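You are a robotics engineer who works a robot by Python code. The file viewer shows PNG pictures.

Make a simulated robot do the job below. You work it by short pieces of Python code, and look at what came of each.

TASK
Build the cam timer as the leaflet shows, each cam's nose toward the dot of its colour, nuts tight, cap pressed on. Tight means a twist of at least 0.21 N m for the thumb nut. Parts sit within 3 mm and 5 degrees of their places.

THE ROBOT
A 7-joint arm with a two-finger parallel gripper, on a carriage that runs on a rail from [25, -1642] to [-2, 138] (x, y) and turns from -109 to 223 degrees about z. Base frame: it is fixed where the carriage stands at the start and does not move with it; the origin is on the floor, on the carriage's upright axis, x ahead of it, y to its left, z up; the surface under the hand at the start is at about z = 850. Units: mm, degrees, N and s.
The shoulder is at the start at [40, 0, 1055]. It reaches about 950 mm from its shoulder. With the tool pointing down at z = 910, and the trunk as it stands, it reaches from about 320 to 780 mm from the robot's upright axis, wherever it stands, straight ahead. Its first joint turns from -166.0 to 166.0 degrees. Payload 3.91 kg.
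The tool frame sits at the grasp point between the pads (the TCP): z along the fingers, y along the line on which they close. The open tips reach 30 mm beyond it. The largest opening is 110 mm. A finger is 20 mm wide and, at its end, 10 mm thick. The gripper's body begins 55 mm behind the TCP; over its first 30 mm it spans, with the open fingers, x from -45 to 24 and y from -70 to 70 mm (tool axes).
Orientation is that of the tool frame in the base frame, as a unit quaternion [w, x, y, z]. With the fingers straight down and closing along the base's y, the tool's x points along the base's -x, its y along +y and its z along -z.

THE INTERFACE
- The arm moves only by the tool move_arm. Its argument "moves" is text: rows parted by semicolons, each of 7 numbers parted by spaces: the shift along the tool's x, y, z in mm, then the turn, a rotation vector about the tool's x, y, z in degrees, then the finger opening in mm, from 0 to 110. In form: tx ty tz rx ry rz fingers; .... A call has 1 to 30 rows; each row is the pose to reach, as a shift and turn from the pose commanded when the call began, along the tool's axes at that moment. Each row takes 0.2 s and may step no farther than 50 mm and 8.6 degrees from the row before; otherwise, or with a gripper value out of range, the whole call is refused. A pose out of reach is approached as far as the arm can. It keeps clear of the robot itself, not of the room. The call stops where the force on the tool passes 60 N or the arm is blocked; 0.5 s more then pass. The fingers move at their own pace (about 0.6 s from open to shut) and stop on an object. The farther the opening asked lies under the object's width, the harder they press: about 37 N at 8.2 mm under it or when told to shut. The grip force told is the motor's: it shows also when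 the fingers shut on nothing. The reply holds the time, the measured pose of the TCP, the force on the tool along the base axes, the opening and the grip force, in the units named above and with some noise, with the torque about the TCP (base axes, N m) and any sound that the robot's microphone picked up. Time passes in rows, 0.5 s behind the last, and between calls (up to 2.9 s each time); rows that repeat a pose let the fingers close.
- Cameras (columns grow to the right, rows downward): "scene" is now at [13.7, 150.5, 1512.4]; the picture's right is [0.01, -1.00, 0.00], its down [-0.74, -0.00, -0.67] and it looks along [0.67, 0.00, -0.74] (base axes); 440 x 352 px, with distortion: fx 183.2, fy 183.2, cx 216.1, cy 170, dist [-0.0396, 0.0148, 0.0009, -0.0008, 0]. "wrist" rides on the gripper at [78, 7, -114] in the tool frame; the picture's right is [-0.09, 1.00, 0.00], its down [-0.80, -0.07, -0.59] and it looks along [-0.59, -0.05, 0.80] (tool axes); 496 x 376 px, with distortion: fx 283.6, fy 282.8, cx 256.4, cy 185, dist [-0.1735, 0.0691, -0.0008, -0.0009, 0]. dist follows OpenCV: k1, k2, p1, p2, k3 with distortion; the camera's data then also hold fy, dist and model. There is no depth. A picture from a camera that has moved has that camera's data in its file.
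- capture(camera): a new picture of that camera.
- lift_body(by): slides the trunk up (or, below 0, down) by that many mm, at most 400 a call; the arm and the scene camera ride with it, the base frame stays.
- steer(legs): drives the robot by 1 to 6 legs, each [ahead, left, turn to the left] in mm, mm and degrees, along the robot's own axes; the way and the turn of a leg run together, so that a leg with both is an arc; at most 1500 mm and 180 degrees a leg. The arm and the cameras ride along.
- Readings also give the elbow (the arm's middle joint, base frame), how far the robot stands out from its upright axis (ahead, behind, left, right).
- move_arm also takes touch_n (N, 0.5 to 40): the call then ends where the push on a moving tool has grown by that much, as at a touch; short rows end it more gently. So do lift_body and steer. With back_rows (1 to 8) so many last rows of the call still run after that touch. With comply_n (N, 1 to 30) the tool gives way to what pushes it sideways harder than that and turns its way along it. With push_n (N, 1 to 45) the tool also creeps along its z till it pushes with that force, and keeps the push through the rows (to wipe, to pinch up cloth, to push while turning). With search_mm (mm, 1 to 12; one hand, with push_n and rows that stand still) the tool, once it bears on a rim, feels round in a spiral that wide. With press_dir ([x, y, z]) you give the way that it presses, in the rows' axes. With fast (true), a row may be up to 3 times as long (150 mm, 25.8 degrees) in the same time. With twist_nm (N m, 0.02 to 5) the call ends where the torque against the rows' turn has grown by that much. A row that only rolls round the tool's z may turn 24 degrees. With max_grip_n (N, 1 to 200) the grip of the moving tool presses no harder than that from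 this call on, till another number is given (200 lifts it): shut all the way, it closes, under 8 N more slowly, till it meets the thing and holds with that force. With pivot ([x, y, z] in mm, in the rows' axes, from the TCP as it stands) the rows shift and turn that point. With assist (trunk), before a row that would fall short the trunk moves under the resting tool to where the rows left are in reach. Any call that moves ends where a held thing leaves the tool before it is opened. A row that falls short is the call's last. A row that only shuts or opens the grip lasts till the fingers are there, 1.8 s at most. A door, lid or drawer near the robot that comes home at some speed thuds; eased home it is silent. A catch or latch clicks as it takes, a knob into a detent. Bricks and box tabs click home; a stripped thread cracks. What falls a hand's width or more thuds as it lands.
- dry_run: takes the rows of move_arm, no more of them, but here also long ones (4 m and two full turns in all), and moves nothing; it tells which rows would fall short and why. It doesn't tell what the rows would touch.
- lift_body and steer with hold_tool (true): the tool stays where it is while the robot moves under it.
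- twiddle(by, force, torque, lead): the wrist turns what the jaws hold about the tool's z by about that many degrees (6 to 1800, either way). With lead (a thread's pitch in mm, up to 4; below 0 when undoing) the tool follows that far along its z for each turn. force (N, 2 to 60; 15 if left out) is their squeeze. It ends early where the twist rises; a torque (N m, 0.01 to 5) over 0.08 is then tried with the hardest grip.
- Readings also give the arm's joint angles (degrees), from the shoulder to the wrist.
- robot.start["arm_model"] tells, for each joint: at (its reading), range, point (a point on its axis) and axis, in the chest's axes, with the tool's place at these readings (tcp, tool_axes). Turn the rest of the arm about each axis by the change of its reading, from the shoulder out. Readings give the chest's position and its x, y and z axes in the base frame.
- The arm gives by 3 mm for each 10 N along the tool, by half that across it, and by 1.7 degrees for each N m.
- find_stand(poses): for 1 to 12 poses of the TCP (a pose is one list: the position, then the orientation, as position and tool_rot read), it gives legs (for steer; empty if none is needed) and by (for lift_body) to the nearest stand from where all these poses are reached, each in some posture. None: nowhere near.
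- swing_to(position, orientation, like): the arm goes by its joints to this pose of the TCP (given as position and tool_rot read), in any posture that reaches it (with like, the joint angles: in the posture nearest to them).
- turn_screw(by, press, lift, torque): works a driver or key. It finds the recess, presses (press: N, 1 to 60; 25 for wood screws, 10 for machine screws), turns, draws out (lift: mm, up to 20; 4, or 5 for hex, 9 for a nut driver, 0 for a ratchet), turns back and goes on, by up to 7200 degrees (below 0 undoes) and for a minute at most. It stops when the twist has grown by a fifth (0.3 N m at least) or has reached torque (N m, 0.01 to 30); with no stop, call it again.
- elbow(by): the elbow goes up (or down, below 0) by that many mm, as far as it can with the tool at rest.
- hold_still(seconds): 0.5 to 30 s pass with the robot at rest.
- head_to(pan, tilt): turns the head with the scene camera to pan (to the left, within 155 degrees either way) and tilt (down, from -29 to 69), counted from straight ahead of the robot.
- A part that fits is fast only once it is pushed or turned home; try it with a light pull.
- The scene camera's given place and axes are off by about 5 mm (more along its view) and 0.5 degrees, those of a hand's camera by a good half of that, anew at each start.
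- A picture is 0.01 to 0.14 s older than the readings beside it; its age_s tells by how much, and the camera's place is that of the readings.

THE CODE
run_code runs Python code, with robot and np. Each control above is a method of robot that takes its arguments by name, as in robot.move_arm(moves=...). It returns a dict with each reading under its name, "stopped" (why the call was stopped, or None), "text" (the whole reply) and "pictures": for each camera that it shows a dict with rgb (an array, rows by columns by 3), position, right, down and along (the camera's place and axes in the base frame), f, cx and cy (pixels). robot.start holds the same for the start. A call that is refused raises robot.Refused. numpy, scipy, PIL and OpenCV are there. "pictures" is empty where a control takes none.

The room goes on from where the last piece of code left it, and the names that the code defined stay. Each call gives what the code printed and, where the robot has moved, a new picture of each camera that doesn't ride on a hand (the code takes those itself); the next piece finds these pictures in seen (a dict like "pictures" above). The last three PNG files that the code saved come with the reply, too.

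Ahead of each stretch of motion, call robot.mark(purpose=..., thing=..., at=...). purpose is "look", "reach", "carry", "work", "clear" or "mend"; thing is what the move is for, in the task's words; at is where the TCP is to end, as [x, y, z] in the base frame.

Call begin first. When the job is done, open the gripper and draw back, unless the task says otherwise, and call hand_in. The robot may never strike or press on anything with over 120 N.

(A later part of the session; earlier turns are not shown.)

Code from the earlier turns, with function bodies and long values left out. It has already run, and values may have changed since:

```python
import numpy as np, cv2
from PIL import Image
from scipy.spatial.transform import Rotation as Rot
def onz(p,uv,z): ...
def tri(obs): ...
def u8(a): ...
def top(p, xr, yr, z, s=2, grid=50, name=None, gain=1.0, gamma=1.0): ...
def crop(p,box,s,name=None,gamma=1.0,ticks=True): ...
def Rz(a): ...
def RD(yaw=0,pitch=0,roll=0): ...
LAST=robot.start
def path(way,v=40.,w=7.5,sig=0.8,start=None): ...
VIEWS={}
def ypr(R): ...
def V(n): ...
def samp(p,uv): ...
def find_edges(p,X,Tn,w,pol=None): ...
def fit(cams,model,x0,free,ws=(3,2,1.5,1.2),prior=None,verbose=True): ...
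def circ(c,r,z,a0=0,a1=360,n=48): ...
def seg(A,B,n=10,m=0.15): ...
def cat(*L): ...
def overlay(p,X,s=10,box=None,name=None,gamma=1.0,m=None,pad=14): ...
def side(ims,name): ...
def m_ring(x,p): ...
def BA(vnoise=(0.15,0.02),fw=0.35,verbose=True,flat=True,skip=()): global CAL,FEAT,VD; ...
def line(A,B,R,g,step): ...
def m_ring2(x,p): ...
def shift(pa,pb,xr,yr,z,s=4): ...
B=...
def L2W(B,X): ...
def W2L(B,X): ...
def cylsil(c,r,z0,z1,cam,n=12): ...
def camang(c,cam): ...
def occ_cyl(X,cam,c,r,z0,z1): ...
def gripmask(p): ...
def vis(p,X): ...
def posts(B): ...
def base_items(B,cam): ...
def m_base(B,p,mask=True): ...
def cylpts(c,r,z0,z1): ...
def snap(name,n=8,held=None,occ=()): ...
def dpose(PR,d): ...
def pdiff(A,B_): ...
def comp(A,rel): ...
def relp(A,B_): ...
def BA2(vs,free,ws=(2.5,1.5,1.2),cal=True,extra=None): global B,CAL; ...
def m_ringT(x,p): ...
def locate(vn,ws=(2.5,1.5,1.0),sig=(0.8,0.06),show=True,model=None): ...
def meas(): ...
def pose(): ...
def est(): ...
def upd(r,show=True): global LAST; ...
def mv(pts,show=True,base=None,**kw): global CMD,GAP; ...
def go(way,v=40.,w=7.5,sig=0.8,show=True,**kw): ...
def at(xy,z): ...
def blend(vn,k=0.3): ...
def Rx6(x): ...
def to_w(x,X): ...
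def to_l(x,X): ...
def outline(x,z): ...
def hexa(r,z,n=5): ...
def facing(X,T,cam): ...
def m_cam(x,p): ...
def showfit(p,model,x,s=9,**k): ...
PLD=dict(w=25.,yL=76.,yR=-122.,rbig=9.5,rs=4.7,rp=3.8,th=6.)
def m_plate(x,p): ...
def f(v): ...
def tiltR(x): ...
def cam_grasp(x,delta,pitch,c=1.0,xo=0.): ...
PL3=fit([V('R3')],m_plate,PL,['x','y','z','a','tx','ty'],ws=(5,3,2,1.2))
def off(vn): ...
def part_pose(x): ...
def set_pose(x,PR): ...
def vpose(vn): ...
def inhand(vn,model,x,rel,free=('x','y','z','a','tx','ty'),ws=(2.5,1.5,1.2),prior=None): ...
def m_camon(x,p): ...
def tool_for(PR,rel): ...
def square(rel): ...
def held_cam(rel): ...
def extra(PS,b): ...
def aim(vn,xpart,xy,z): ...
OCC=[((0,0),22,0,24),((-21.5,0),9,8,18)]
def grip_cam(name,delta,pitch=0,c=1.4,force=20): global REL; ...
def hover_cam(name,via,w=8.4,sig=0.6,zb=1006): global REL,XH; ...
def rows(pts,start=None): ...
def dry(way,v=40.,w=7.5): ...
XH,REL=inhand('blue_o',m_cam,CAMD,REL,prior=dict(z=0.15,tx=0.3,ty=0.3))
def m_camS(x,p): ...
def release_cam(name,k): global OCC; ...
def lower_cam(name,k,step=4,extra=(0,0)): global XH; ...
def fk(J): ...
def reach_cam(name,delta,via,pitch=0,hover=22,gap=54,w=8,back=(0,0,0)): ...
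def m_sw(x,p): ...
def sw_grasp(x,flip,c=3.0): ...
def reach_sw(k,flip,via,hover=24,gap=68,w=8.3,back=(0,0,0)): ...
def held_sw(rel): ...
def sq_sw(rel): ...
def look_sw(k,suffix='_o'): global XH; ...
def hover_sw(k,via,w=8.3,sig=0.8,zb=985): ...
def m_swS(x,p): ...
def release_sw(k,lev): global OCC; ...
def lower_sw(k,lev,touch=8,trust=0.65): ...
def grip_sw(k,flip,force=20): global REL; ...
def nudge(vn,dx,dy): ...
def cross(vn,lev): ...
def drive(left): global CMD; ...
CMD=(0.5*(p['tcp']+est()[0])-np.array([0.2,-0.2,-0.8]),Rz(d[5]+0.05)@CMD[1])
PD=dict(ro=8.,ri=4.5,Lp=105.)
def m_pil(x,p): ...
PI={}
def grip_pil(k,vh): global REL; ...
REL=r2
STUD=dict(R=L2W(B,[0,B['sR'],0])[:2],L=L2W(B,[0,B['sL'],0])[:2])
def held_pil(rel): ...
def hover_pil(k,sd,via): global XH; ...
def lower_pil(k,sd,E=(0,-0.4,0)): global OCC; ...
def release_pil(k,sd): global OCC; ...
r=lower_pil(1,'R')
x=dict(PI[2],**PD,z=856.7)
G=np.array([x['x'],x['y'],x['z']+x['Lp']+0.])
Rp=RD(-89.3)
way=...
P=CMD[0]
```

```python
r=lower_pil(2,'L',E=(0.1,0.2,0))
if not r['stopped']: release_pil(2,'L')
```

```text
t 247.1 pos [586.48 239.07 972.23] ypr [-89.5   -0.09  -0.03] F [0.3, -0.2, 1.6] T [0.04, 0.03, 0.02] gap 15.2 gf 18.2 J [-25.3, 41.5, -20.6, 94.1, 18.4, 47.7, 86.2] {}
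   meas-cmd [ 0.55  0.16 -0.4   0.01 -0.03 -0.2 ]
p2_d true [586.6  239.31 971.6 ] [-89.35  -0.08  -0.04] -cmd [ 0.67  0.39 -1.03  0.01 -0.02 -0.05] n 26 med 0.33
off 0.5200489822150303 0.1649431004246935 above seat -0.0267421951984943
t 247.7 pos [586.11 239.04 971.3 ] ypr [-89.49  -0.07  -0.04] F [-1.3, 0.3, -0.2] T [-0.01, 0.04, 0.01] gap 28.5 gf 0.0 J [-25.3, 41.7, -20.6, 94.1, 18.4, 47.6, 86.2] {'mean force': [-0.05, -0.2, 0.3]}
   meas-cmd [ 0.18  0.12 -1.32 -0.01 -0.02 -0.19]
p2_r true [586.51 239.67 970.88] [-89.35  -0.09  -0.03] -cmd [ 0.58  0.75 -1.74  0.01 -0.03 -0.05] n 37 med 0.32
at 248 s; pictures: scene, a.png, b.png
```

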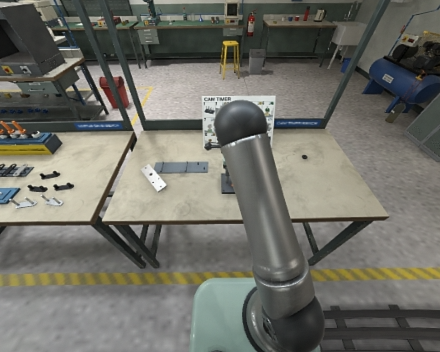

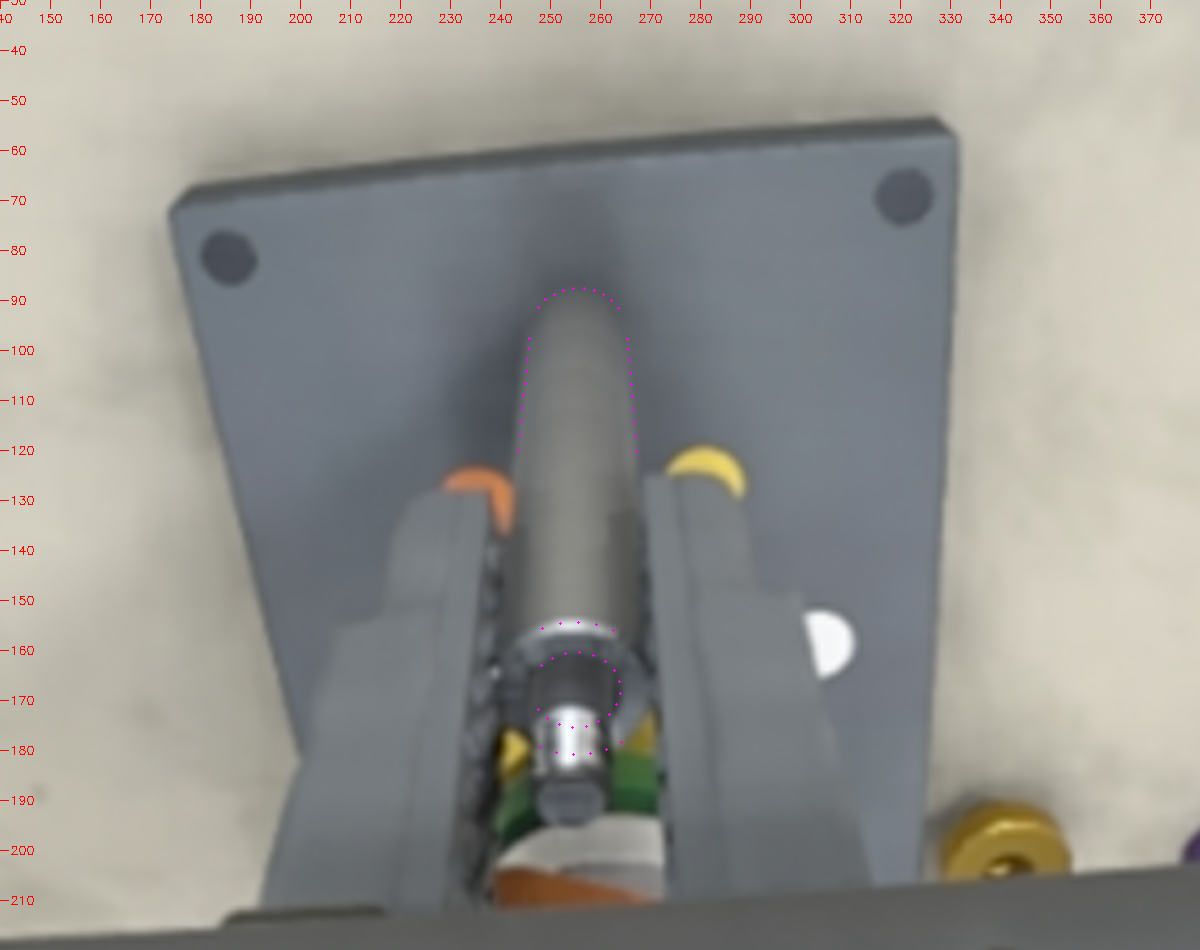

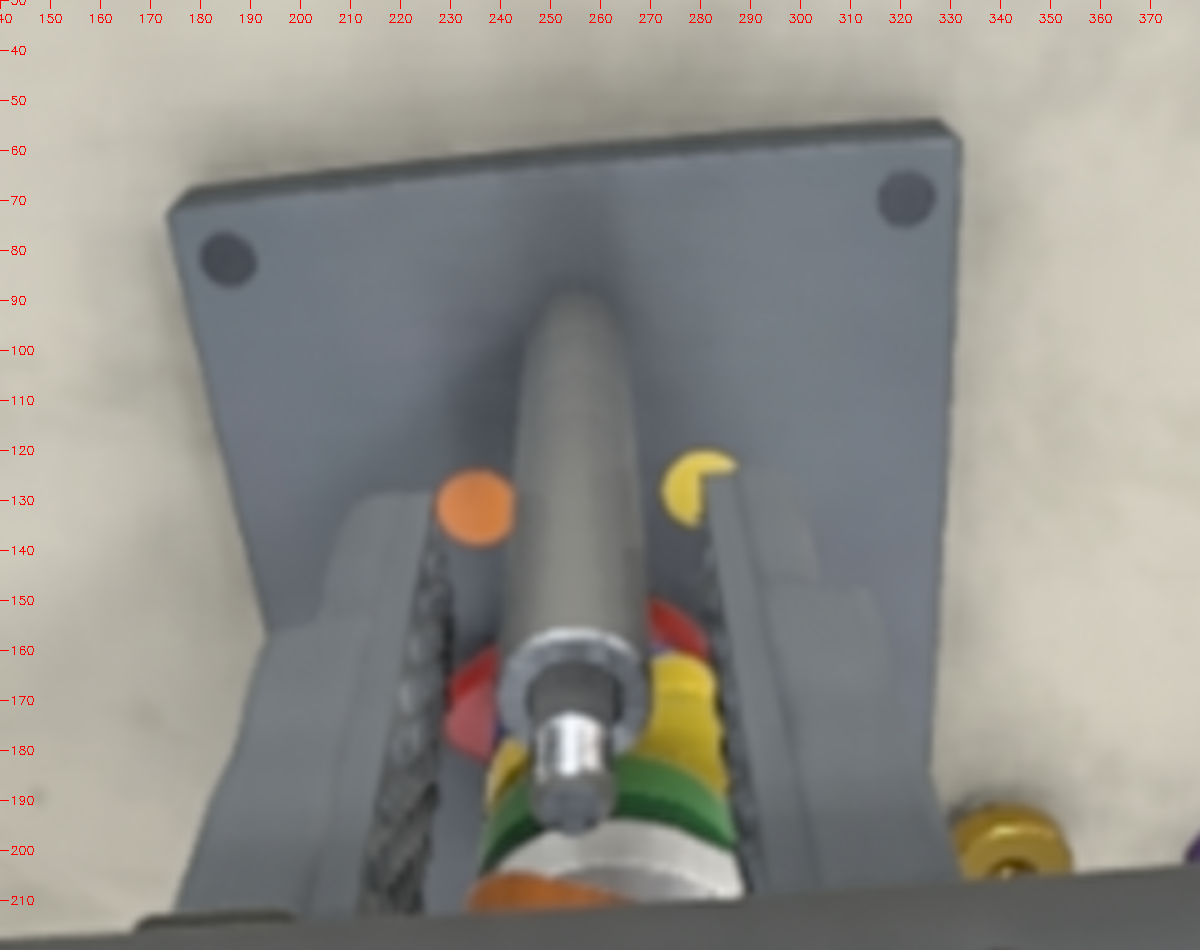

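```python
PLD.update(w=26.9,yL=75.5,yR=-121.2,rbig=9.3,rs=4.4,rp=3.65)
PL=fit([V('R5'),V('green_h'),V('R1')],m_plate,dict(PL3,**PLD,occ=[((622,659),26,850,912),((638,672),14,850,912)]),['x','y','z','a','tx','ty'],ws=(3,2,1.2))
print('rib front top',tri([(V('R2'),(186,114.2)),(V('R3'),(147.3,133.3)),(V('R5'),(153.8,122.5))]),tri([(V('R2'),(192.8,115)),(V('R3'),(157,134.7)),(V('R5'),(163,124))]))
print('tray edge',onz(V('R3'),[(145,117),(172,122.3)],856.4))
def plate_grasp(x,yg,pitch,c):
    Tm=tiltR(x); R=Tm@RD(x['a']+90,pitch); return to_w(x,[0,yg,-8+c+10*np.sin(np.radians(pitch))])-R@np.array([0,0,30.]),R,Tm[:,2]
G,RG,n=plate_grasp(PL,-33,5,2.6); print(G,ypr(RG))
im=top(V('R1'),(560,700),(540,700),856.4,s=8,grid=20)
for s in (1,-1):
    for a in (-10,10):
        for b in (31,41):
            Q=G+RG@np.array([a,s*b,30.]); print(Q); cv2.circle(im,(int((700-Q[1])*8),int((700-Q[0])*8)),3,(255,0,255),-1)
Image.fromarray(im).save('a.png')
way=[(at(CMD[0],1040),CMD[1],34),([570,400,1050],RD(-25),60),([590,570,985],RD(33,5,-6),66),(G+50*n+np.array([-3,-3,0]),RG,66),(G,RG,62)]
dry(way)
```

```text
{'x': 642.63, 'y': 641.02, 'z': 862.09, 'a': -49.4, 'tx': -6.5, 'ty': -6.14} n 274 med 0.20
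rib front top (array([664.23, 590.61, 866.74]), [array([0.37, 0.5 ]), array([-0.65, -0.96]), array([0.15, 0.3 ])]) (array([664.92, 596.95, 865.32]), [array([0.58, 0.81]), array([-0.81, -1.12]), array([0.03, 0.07])])
tray edge [[660.66 586.1  856.4 ]
 [659.62 605.7  856.4 ]]
[612.9  620.7  886.87] [41.41  5.37 -8.97]
[605.62 648.87 853.49]
[599.2  656.38 851.94]
[590.69 635.7  851.62]
[584.27 643.2  850.07]
[645.45 602.34 863.12]
[651.88 594.84 864.67]
[630.52 589.17 861.25]
[636.95 581.67 862.8 ]
every row is in reach
at 248 s; pictures: scene, a.png
```

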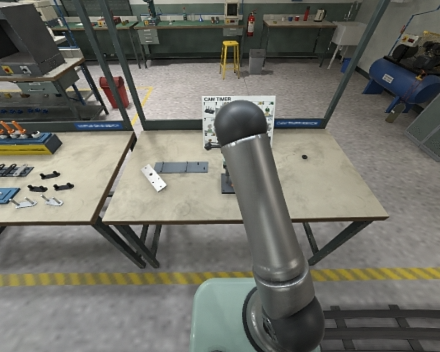

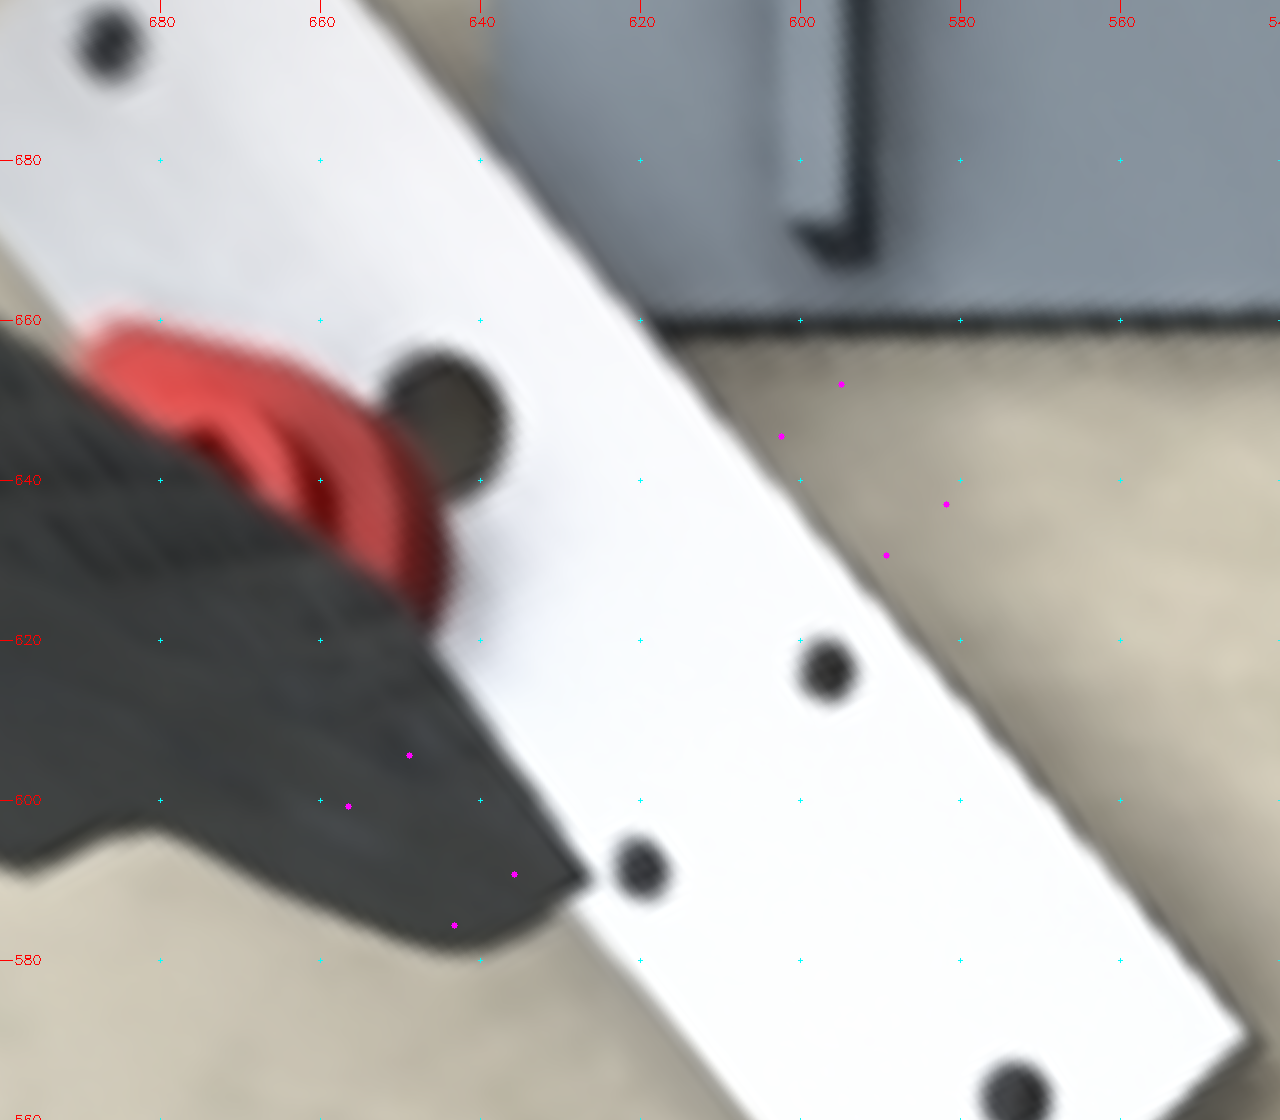

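```python
import inspect
r=robot.capture(camera='scene'); p=r['pictures']['scene']
Image.fromarray(p['rgb']).resize((1320,1056),Image.BICUBIC).save('s.png')
print(r['text'])
r=robot.capture(camera='wrist'); p=r['pictures']['wrist']
Image.fromarray(p['rgb']).resize((1240,940),Image.BICUBIC).save('w.png')
```

```text
taken
at 248 s; pictures: s.png, w.png
```

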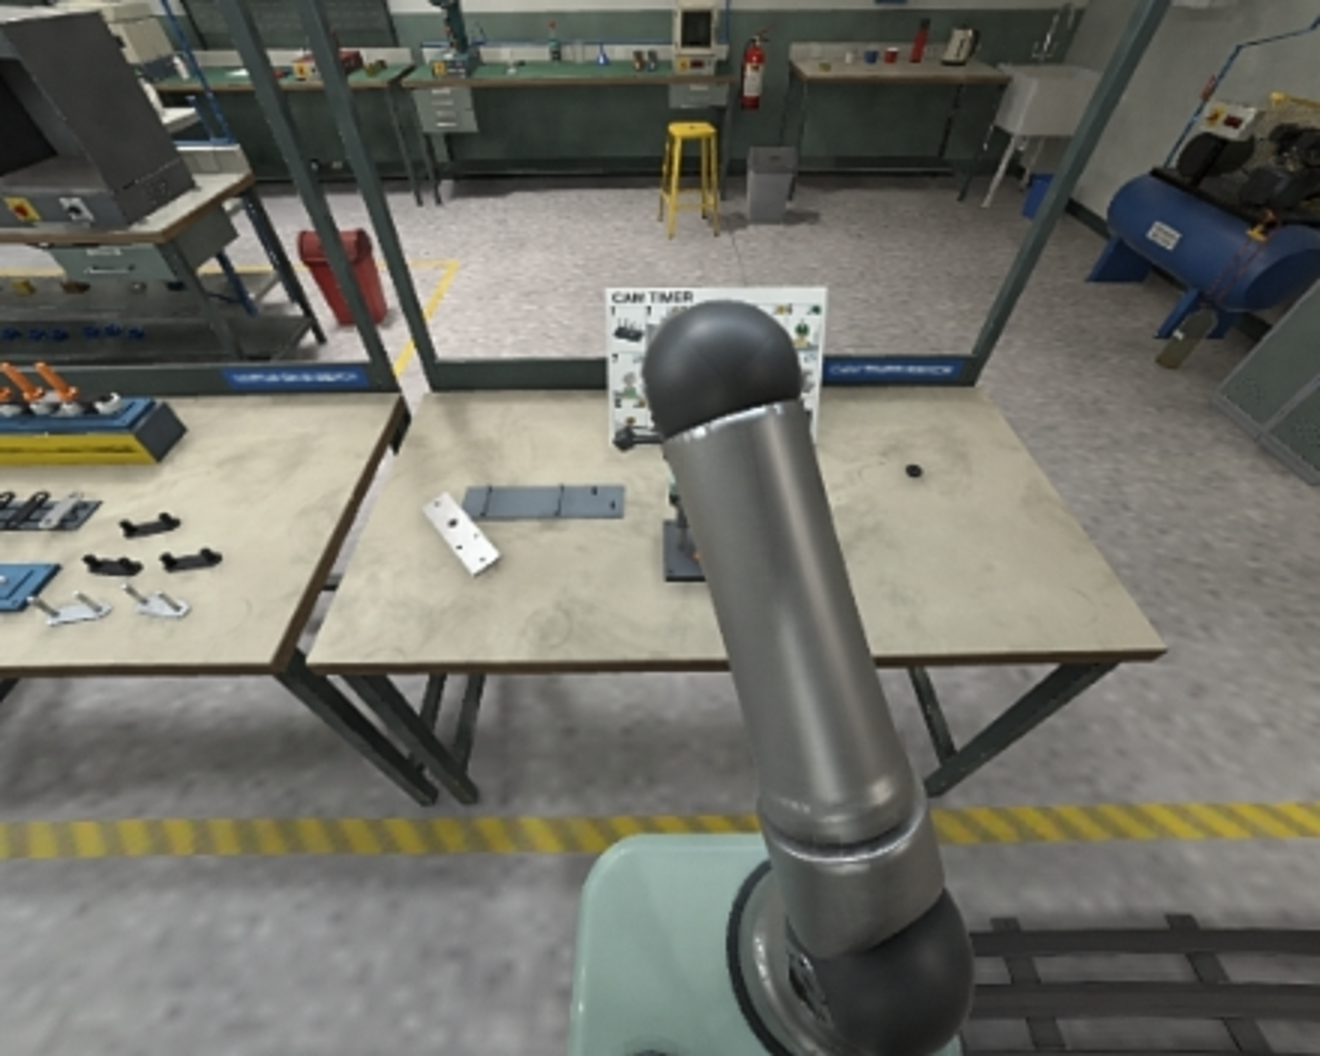

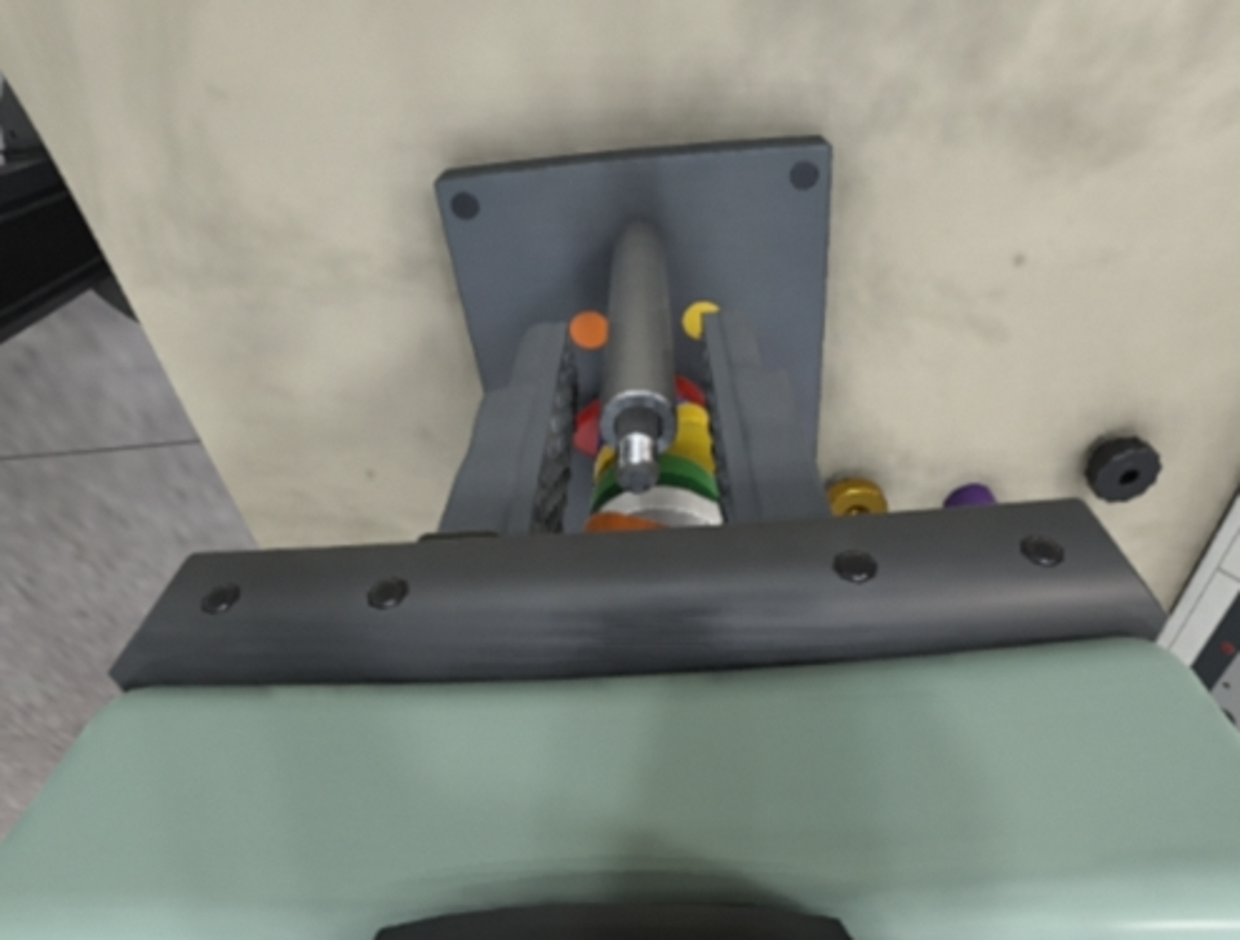

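```python
PL['occ']=[]
G,RG,n=plate_grasp(PL,-33,5,2.6); print(G,ypr(RG),n)
way=[(at(CMD[0],1040),CMD[1],34),([570,400,1050],RD(-25),60),([590,570,985],RD(33,5,-6),66),(G+60*n+[-3,-3,0],RG,66),(G+30*n,RG,66)]
if dry(way):
    robot.mark(purpose='clear',thing='pillar',at=[float(CMD[0][0]),float(CMD[0][1]),1040.])
    pts=path(way,start=CMD); print(len(pts)); print([np.round(p[0],0).tolist() for p in pts[:5]])
```

```text
[612.9  620.7  886.87] [41.41  5.37 -8.97] [-0.11  0.11  0.99]
every row is in reach
23
[[586.0, 239.0, 977.0], [586.0, 239.0, 1004.0], [585.0, 244.0, 1034.0], [584.0, 260.0, 1041.0], [582.0, 278.0, 1042.0]]
at 248 s; pictures: scene
```

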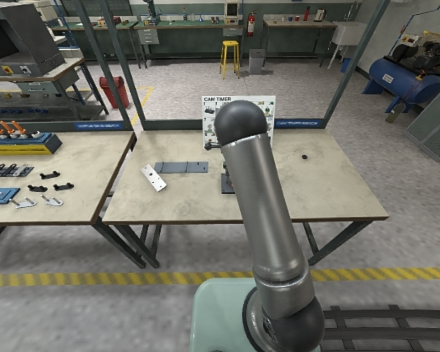

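```python
robot.mark(purpose='reach',thing='top plate',at=[float(v) for v in G])
go(way)
p=snap('pl_h'); blend('pl_h')
PL2=fit([V('pl_h')],m_plate,PL,['x','y','z','a','tx','ty'],ws=(3,2,1.2),prior={'z':(PL['z'],0.7),'tx':(PL['tx'],0.7),'ty':(PL['ty'],0.7)})
print(off('pl_h'))
Image.fromarray(u8(p['rgb'])).resize((1240,940),Image.BICUBIC).save('w.png')
showfit(V('pl_h'),m_plate,PL2,s=4,name='f.png')
```

```text
t 252.9 pos [608.66 625.99 915.31] ypr [41.35  5.46 -9.02] F [-0.4, -0.1, -0.7] T [0.01, -0.01, 0.03] gap 66.2 gf 0.1 J [-42.3, 75.5, 3.5, 32.4, -13.7, 67.4, 6.5] {}
   meas-cmd [-1.04  1.9  -1.2   0.03 -0.1  -0.07]
{'x': 643.34, 'y': 640.84, 'z': 862.37, 'a': -49.54, 'tx': -6.59, 'ty': -5.91} n 112 med 0.10
[ 0.73 -1.33  0.84]
at 253 s; pictures: scene, w.png, f.png
```

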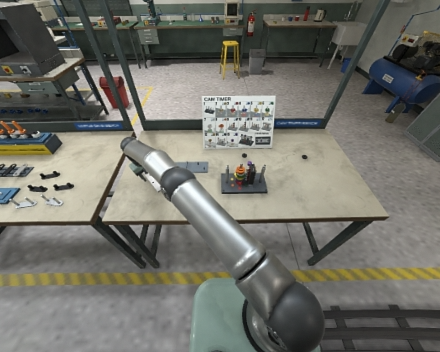

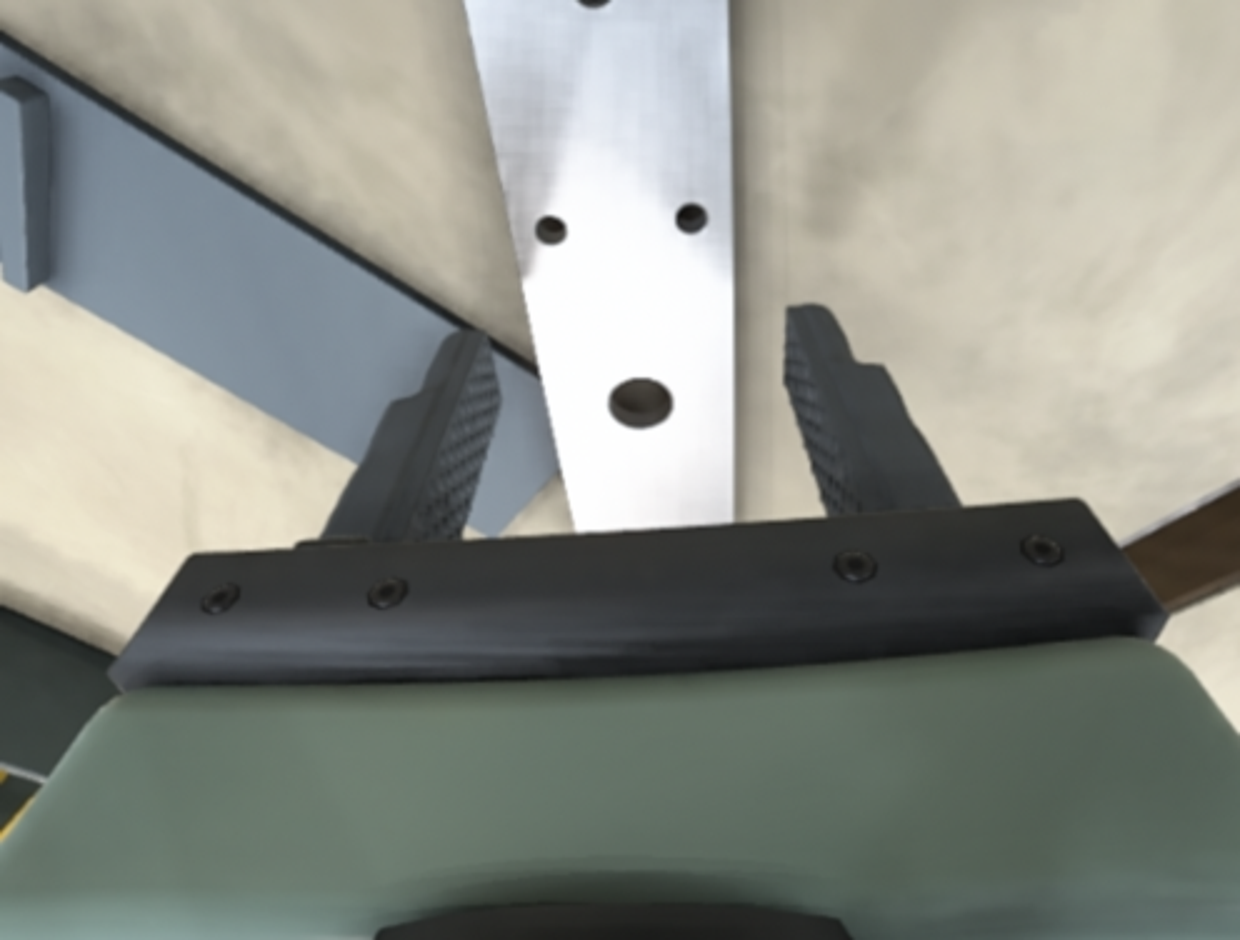

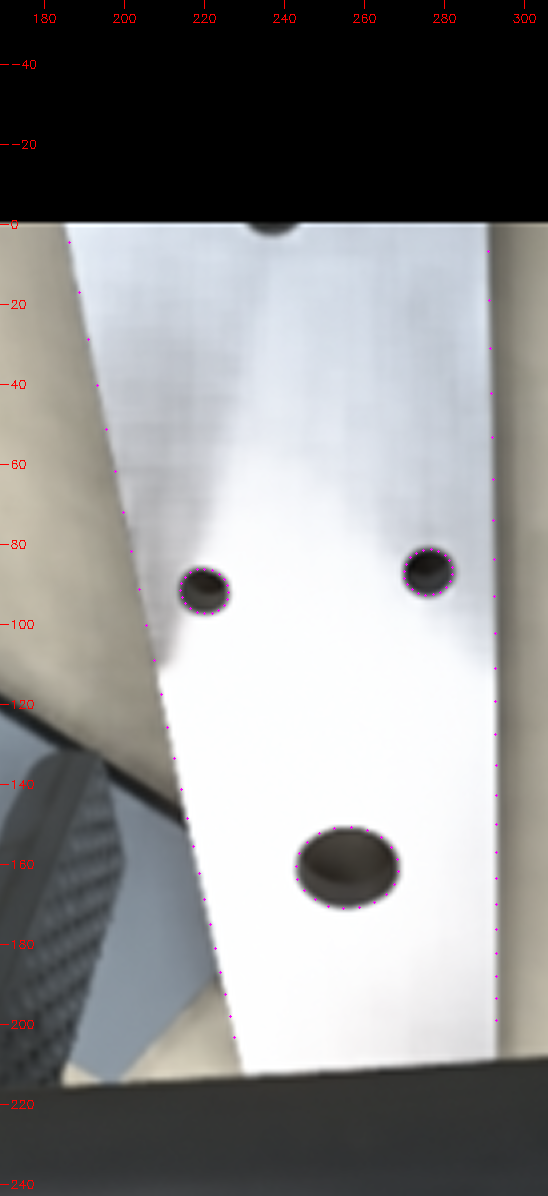

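```python
G,RG,n=plate_grasp(PL2,-33,5,2.6); o=off('pl_h'); print(G,ypr(RG),o)
for gap in (62,60,54):
  for sx in (-10,10):
    for yy in (gap/2,gap/2+10,-gap/2,-gap/2-10):
        c=G+RG@np.array([sx,yy,30]); print(gap,sx,yy,c.round(1),to_l(PL2,c).round(1))
for c in [(26.9,-33,-8),(-26.9,-33,-8),(26.9,-121,-8),(-26.9,-121,-8),(-26.9,75,-8),(26.9,75,-8)]: print(c,to_w(PL2,c).round(1))
print(V('pl_h')['held'], LAST['text'])
```

```text
[613.65 620.62 887.28] [41.25  5.16 -8.89] [ 0.73 -1.33  0.84]
62 -10 31.0 [606.3 648.8 853.9] [-31.  -23.   -3.7]
62 -10 41.0 [599.9 656.3 852.4] [-41.  -23.   -3.7]
62 -10 -31.0 [646.1 602.2 863.4] [ 31.  -23.   -3.7]
62 -10 -41.0 [652.5 594.6 865. ] [ 41.  -23.   -3.7]
62 10 31.0 [591.3 635.6 852.1] [-31.  -43.   -5.4]
62 10 41.0 [584.9 643.2 850.6] [-41.  -43.   -5.4]
62 10 -31.0 [631.1 589.  861.6] [ 31.  -43.   -5.4]
62 10 -41.0 [637.5 581.5 863.2] [ 41.  -43.   -5.4]
60 -10 30.0 [607. 648. 854.] [-30.  -23.   -3.7]
60 -10 40.0 [600.6 655.5 852.5] [-40.  -23.   -3.7]
60 -10 -30.0 [645.4 602.9 863.3] [ 30.  -23.   -3.7]
60 -10 -40.0 [651.8 595.4 864.8] [ 40.  -23.   -3.7]
60 10 30.0 [592.  634.9 852.2] [-30.  -43.   -5.4]
60 10 40.0 [585.6 642.4 850.7] [-40.  -43.   -5.4]
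60 10 -30.0 [630.4 589.8 861.5] [ 30.  -43.   -5.4]
60 10 -40.0 [636.9 582.2 863. ] [ 40.  -43.   -5.4]
54 -10 27.0 [608.9 645.8 854.5] [-27.  -23.   -3.7]
54 -10 37.0 [602.5 653.3 853. ] [-37.  -23.   -3.7]
54 -10 -27.0 [643.5 605.2 862.8] [ 27.  -23.   -3.7]
54 -10 -37.0 [649.9 597.6 864.4] [ 37.  -23.   -3.7]
54 10 27.0 [593.9 632.6 852.7] [-27.  -43.   -5.4]
54 10 37.0 [587.5 640.2 851.2] [-37.  -43.   -5.4]
54 10 -27.0 [628.5 592.  861. ] [ 27.  -43.   -5.4]
54 10 -37.0 [634.9 584.5 862.6] [ 37.  -43.   -5.4]
(26.9, -33, -8) [636.3 598.3 858.5]
(-26.9, -33, -8) [601.8 638.7 850.2]
(26.9, -121, -8) [569.4 541.1 858.1]
(-26.9, -121, -8) [534.9 581.6 849.9]
(-26.9, 75, -8) [684.  708.8 850.6]
(26.9, 75, -8) [718.5 668.4 858.9]
None time: 252.9
position: [608.6, 626.4, 915.1]
tool_rot: [0.073, -0.348, 0.933, -0.057]
force: [-0.4, -0.1, -0.7]
wrist_torque: [0.01, -0.01, 0.03]
finger_gap: 66.2
gripper_force: 0.1
joint angles: [-42.3, 75.5, 3.5, 32.4, -13.7, 67.4, 6.5]
elbow: [317.2, 392.4, 1188.1]
joints allow a turn about the tool's z of: [170.0, -180.0]
trunk travel left (down, up): [-578.0, 12.0]
robot x, y, heading: [-1.3, 141.5, -0.2]
stands out: [653.0, 209.0, 558.0, 1992.0]
chest position: [-2.0, 138.3, 1131.6]
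chest axes: [[1.0, -0.0041, 0.0001], [0.0041, 1.0, 0.0], [-0.0001, 0.0, 1.0]]
head pan, tilt: [0.4, 47.9]
at 253 s; pictures: none, as the robot has not moved
```

```python
T=G+o+np.array([0,0,-0.2])
pts=[(T+n*d,RG,g) for d,g in ((25,66),(20,65),(15,64),(10,63),(6,62),(3,61),(1.2,60),(0,60))]
r=mv(pts,touch_n=3)
print(r['text'][:300])
```

```text
t 255.1 pos [614.47 619.7  887.41] ypr [41.34  5.25 -8.84] F [0.0, 0.5, 0.4] T [-0.02, -0.01, 0.03] gap 59.6 gf 0.0 J [-41.6, 78.1, 3.5, 31.3, -13.6, 66.0, 6.1] {}
   meas-cmd [ 0.1   0.41 -0.51  0.09 -0.03  0.1 ]
time: 255.1
position: [614.3, 620.0, 887.4]
tool_rot: [0.07, -0.348, 0.933, -0.056]
force: [0.0, 0.5, 0.4]
wrist_torque: [-0.02, -0.01, 0.03]
finger_gap: 59.6
gripper_force: 0.0
joint angles: [-41.6, 78.1, 3.5, 31.3, -13.6, 66.0, 6.1]
elbow: [319.1, 391.8, 1172.9]
joints allow a turn about the tool'
at 255 s; pictures: scene
```

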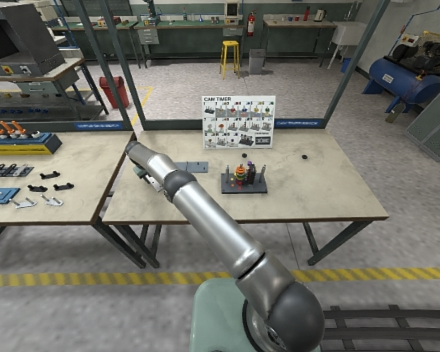

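```python
p=snap('pl_b'); blend('pl_b')
x=fit([V('pl_b')],m_plate,PL2,['x','y','z','a','tx','ty'],ws=(3,2,1.2),prior={'tx':(PL['tx'],0.7),'ty':(PL['ty'],0.7)})
P,R=vpose('pl_b')
for sx in (-10,10):
    for yy in (30,-30): print(sx,yy,to_l(x,P+R@np.array([sx,yy,30])).round(2))
Image.fromarray(u8(p['rgb'])).resize((1240,940),Image.BICUBIC).save('w.png')
```

```text
{'x': 644.3, 'y': 641.21, 'z': 861.52, 'a': -49.52, 'tx': -6.62, 'ty': -5.85} n 106 med 0.14
-10 30 [-28.91 -24.06  -2.69]
-10 -30 [ 31.09 -24.02  -2.71]
10 30 [-28.9  -43.98  -4.48]
10 -30 [ 31.1  -43.94  -4.5 ]
at 255 s; pictures: w.png
```

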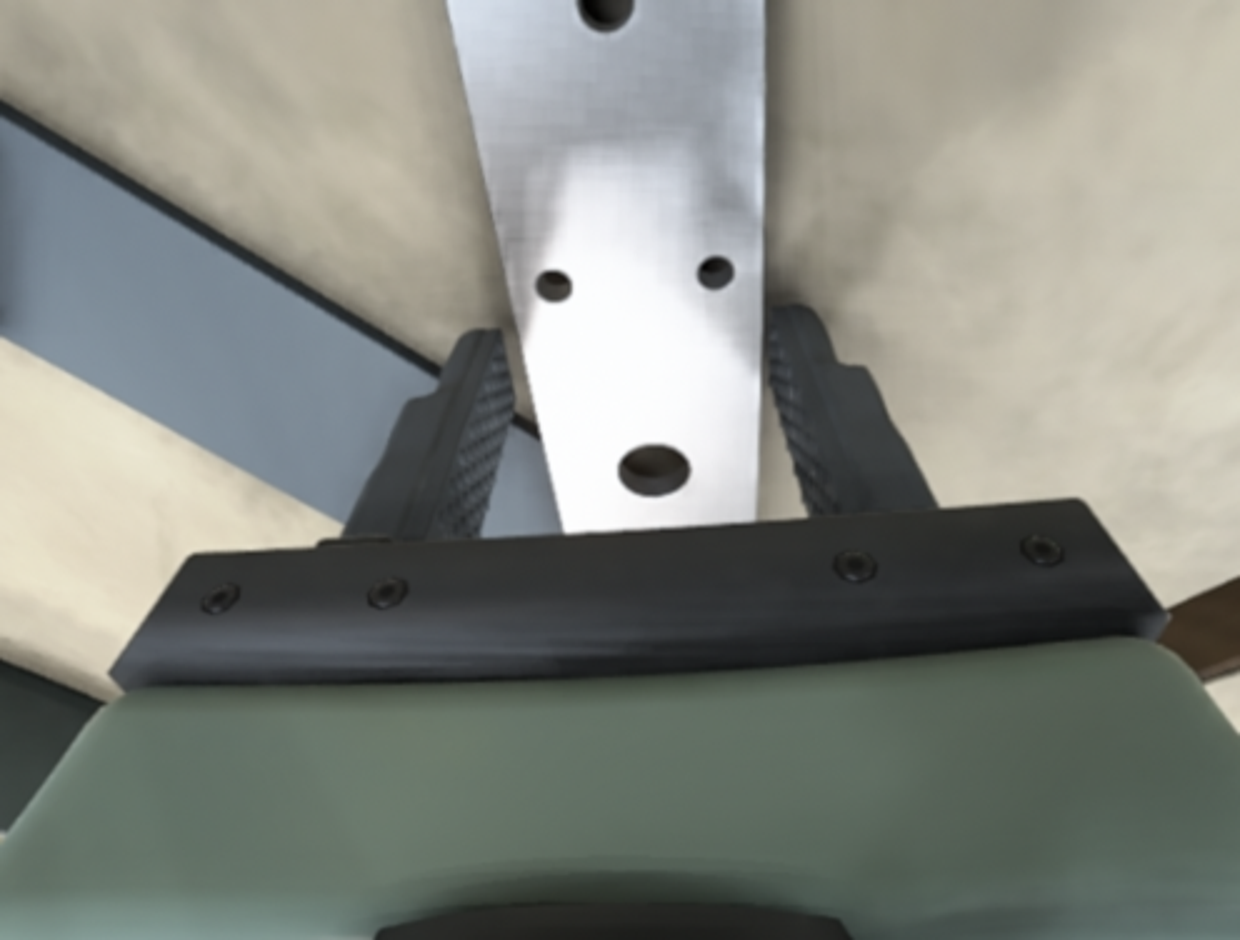

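```python
ex=to_w(x,[1,0,0])-to_w(x,[0,0,0])
T=CMD[0]-ex*0.9-n*1.8
r=mv(line(CMD[0],T,RG,60,0.6),touch_n=2.5)
if True:
    r=mv([(CMD[0],RG,53),(CMD[0],RG,44),(CMD[0],RG,44)],max_grip_n=200)
p=snap('pl_g'); blend('pl_g')
x=fit([V('pl_g')],m_plate,x,['x','y','z','a','tx','ty'],ws=(3,2,1.2))
REL=relp(vpose('pl_g'),part_pose(x)); print(REL[0],Rot.from_matrix(REL[1]).as_euler('xyz',degrees=True))
P,R=vpose('pl_g')
for sx in (-10,10):
    for yy in (27,-27): print(sx,yy,to_l(x,P+R@np.array([sx,yy,30])).round(2))
Image.fromarray(u8(p['rgb'])).resize((1240,940),Image.BICUBIC).save('w.png')
```

```text
t 256.3 pos [614.66 620.11 886.44] ypr [41.34  5.25 -8.8 ] F [0.0, 0.8, 0.3] T [0.02, 0.0, -0.01] gap 59.6 gf 0.0 J [-41.6, 78.6, 3.5, 30.6, -13.6, 66.3, 5.9] {}
STOP: stopped in row 3: the force on the tool changed by as much as was asked; the commanded pose now lies on the row's line, as far along as the tool got
   meas-cmd [ 0.59  0.46 -0.01  0.12 -0.01  0.1 ]
t 257.1 pos [614.51 620.27 886.65] ypr [41.35  5.3  -8.82] F [-0.4, 0.6, -0.1] T [0.01, 0.07, 0.02] gap 53.8 gf 35.6 J [-41.6, 78.5, 3.5, 30.6, -13.6, 66.3, 5.9] {'mean force': [-0.19, 0.13, 0.48]}
   meas-cmd [ 0.44  0.62  0.2   0.15 -0.06  0.11]
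{'x': 644.33, 'y': 640.6, 'z': 861.42, 'a': -49.39, 'tx': -6.39, 'ty': -5.96} n 96 med 0.12
[-33.57   0.04  28.7 ] [175.06  -0.08 -90.07]
-10 27 [-26.98 -23.34  -3.36]
-10 -27 [ 27.02 -23.41  -3.3 ]
10 27 [-27.   -43.27  -5.09]
10 -27 [ 27.   -43.33  -5.02]
at 257 s; pictures: scene, w.png
```

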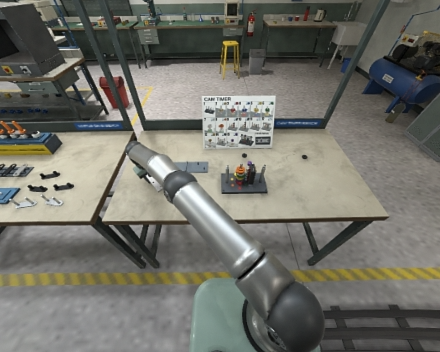

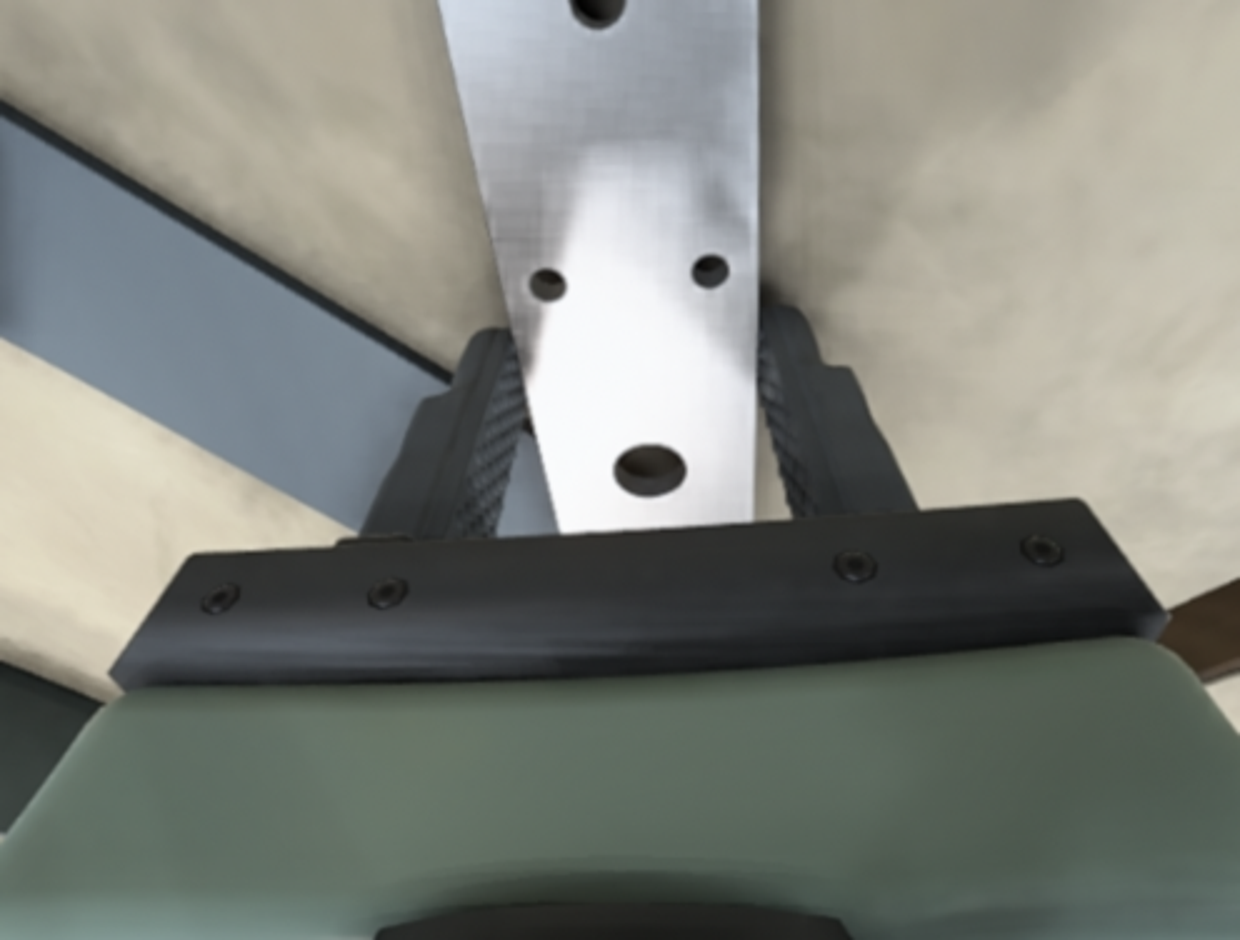

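```python
def plate_tool(zb,rel,d=(0,0),da=0):
    return tool_for((np.array([B['bx']+d[0],B['by']+d[1],zb+8]),Rz(B['ba']+da)),rel)
TP,TR=plate_tool(970.7,REL); print(TP,ypr(TR))
robot.mark(purpose='carry',thing='top plate',at=[float(v) for v in TP])
c=CMD[0]
way=[(c+[0,0,8],RG,44,8),(c+[-4,-8,45],RD(44,5,-6),44,20)]
go(way)
p=snap('pl_l'); blend('pl_l')
x,REL2=inhand('pl_l',m_plate,x,REL)
Image.fromarray(u8(p['rgb'])).resize((1240,940),Image.BICUBIC).save('w.png')
```

```text
[ 587.63  141.58 1004.4 ] [90.67  4.94 -0.07]
t 258.8 pos [610.16 611.99 931.91] ypr [44.05  4.93 -6.43] F [-0.1, -0.5, -2.0] T [-0.02, 0.06, -0.02] gap 53.8 gf 35.6 J [-39.8, 71.3, 5.5, 38.3, -12.4, 65.6, 2.0] {}
   meas-cmd [ 0.09  0.34  0.46 -0.35 -0.25  0.02]
{'x': 638.26, 'y': 634.74, 'z': 905.97, 'a': -46.42, 'tx': -4.55, 'ty': -4.58} n 93 med 0.19
  in hand [-33.74   0.06  28.99] change [-0.17  0.01  0.3   0.25 -0.15 -0.03]
at 259 s; pictures: scene, w.png
```

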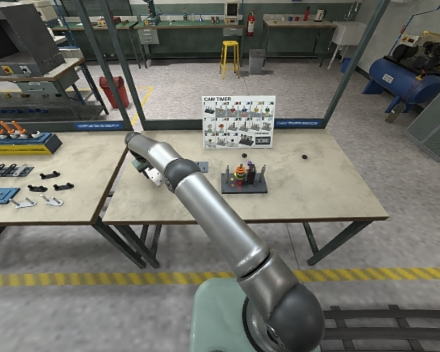

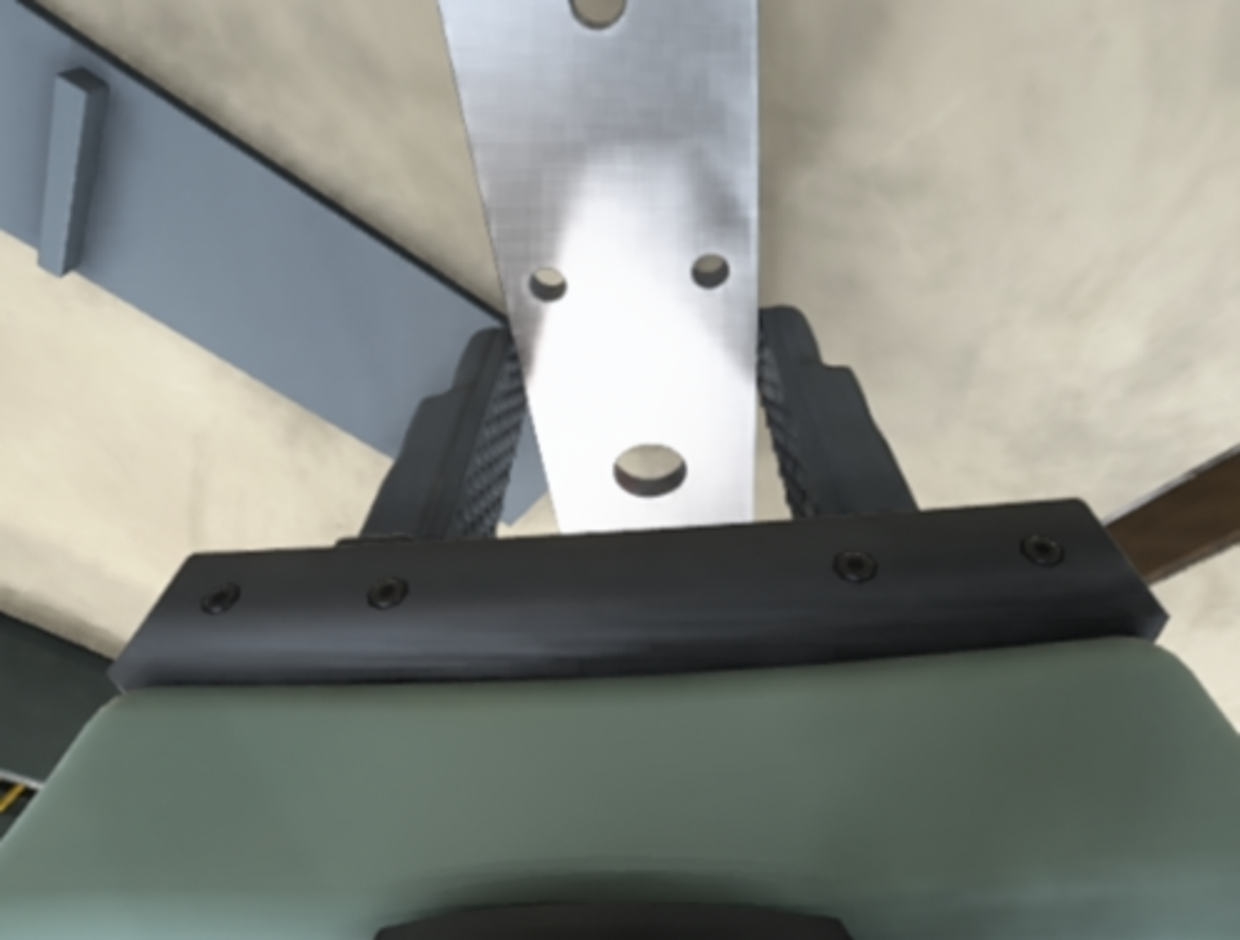

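```python
RELP=square(((REL[0]+REL2[0])/2,REL[1]))
H,HR=plate_tool(1005,RELP)
way=[([595,520,1025],RD(60,5,-2),44),([588,380,1062],RD(80,5),44),(H+[0,25,20],HR,44),(H+[0,0,10],HR,44,15),(H,HR,44,8)]
if dry(way,v=32):
    go(way,v=32,w=6)
    p=snap('pl_o',occ=OCC); blend('pl_o')
    Image.fromarray(u8(p['rgb'])).resize((1240,940),Image.BICUBIC).save('w.png')
print(B)
```

```text
every row is in reach
t 263.1 pos [ 587.42  141.11 1038.89] ypr [90.6   4.77  0.1 ] F [1.0, 0.1, -1.8] T [-0.03, -0.01, -0.03] gap 53.8 gf 35.0 J [16.7, 34.9, 21.6, 93.7, -9.2, 53.6, -84.0] {}
   meas-cmd [-0.25 -0.38  0.05 -0.17  0.1  -0.06]
{'bx': 587.2016850703397, 'by': 177.49981509841297, 'bz': 865.8414566571203, 'ba': 0.7351578013127267, 'rd': 39.05015587416598, 'rdot': 6.70780869728363, 'px': 61.31386451027417, 'pyL': 89.59191871848779, 'pyR': -134.8381426920675, 'pinx': 17.047190218697814, 'piny': -55.14212768127972, 'rpin': 2.873435475970138, 'hpin': 112.77709704042313, 'sL': 62.02714450528864, 'sR': -108.10570184707699, 'rst': 3.7832266759153, 'hst': 121.31670999998428, 'rsh': 4.684831767031054, 'hsh': 132.0638320991254, 'hhex': 100.0, 'af': 12.0, 'padx': 25.779284308952672, 'pady0': -44.09525722566109, 'pady1': -65.95627611429335, 'hpad': 7.375865189367266, 'cpin': 0.3}
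at 263 s; pictures: scene, w.png
```

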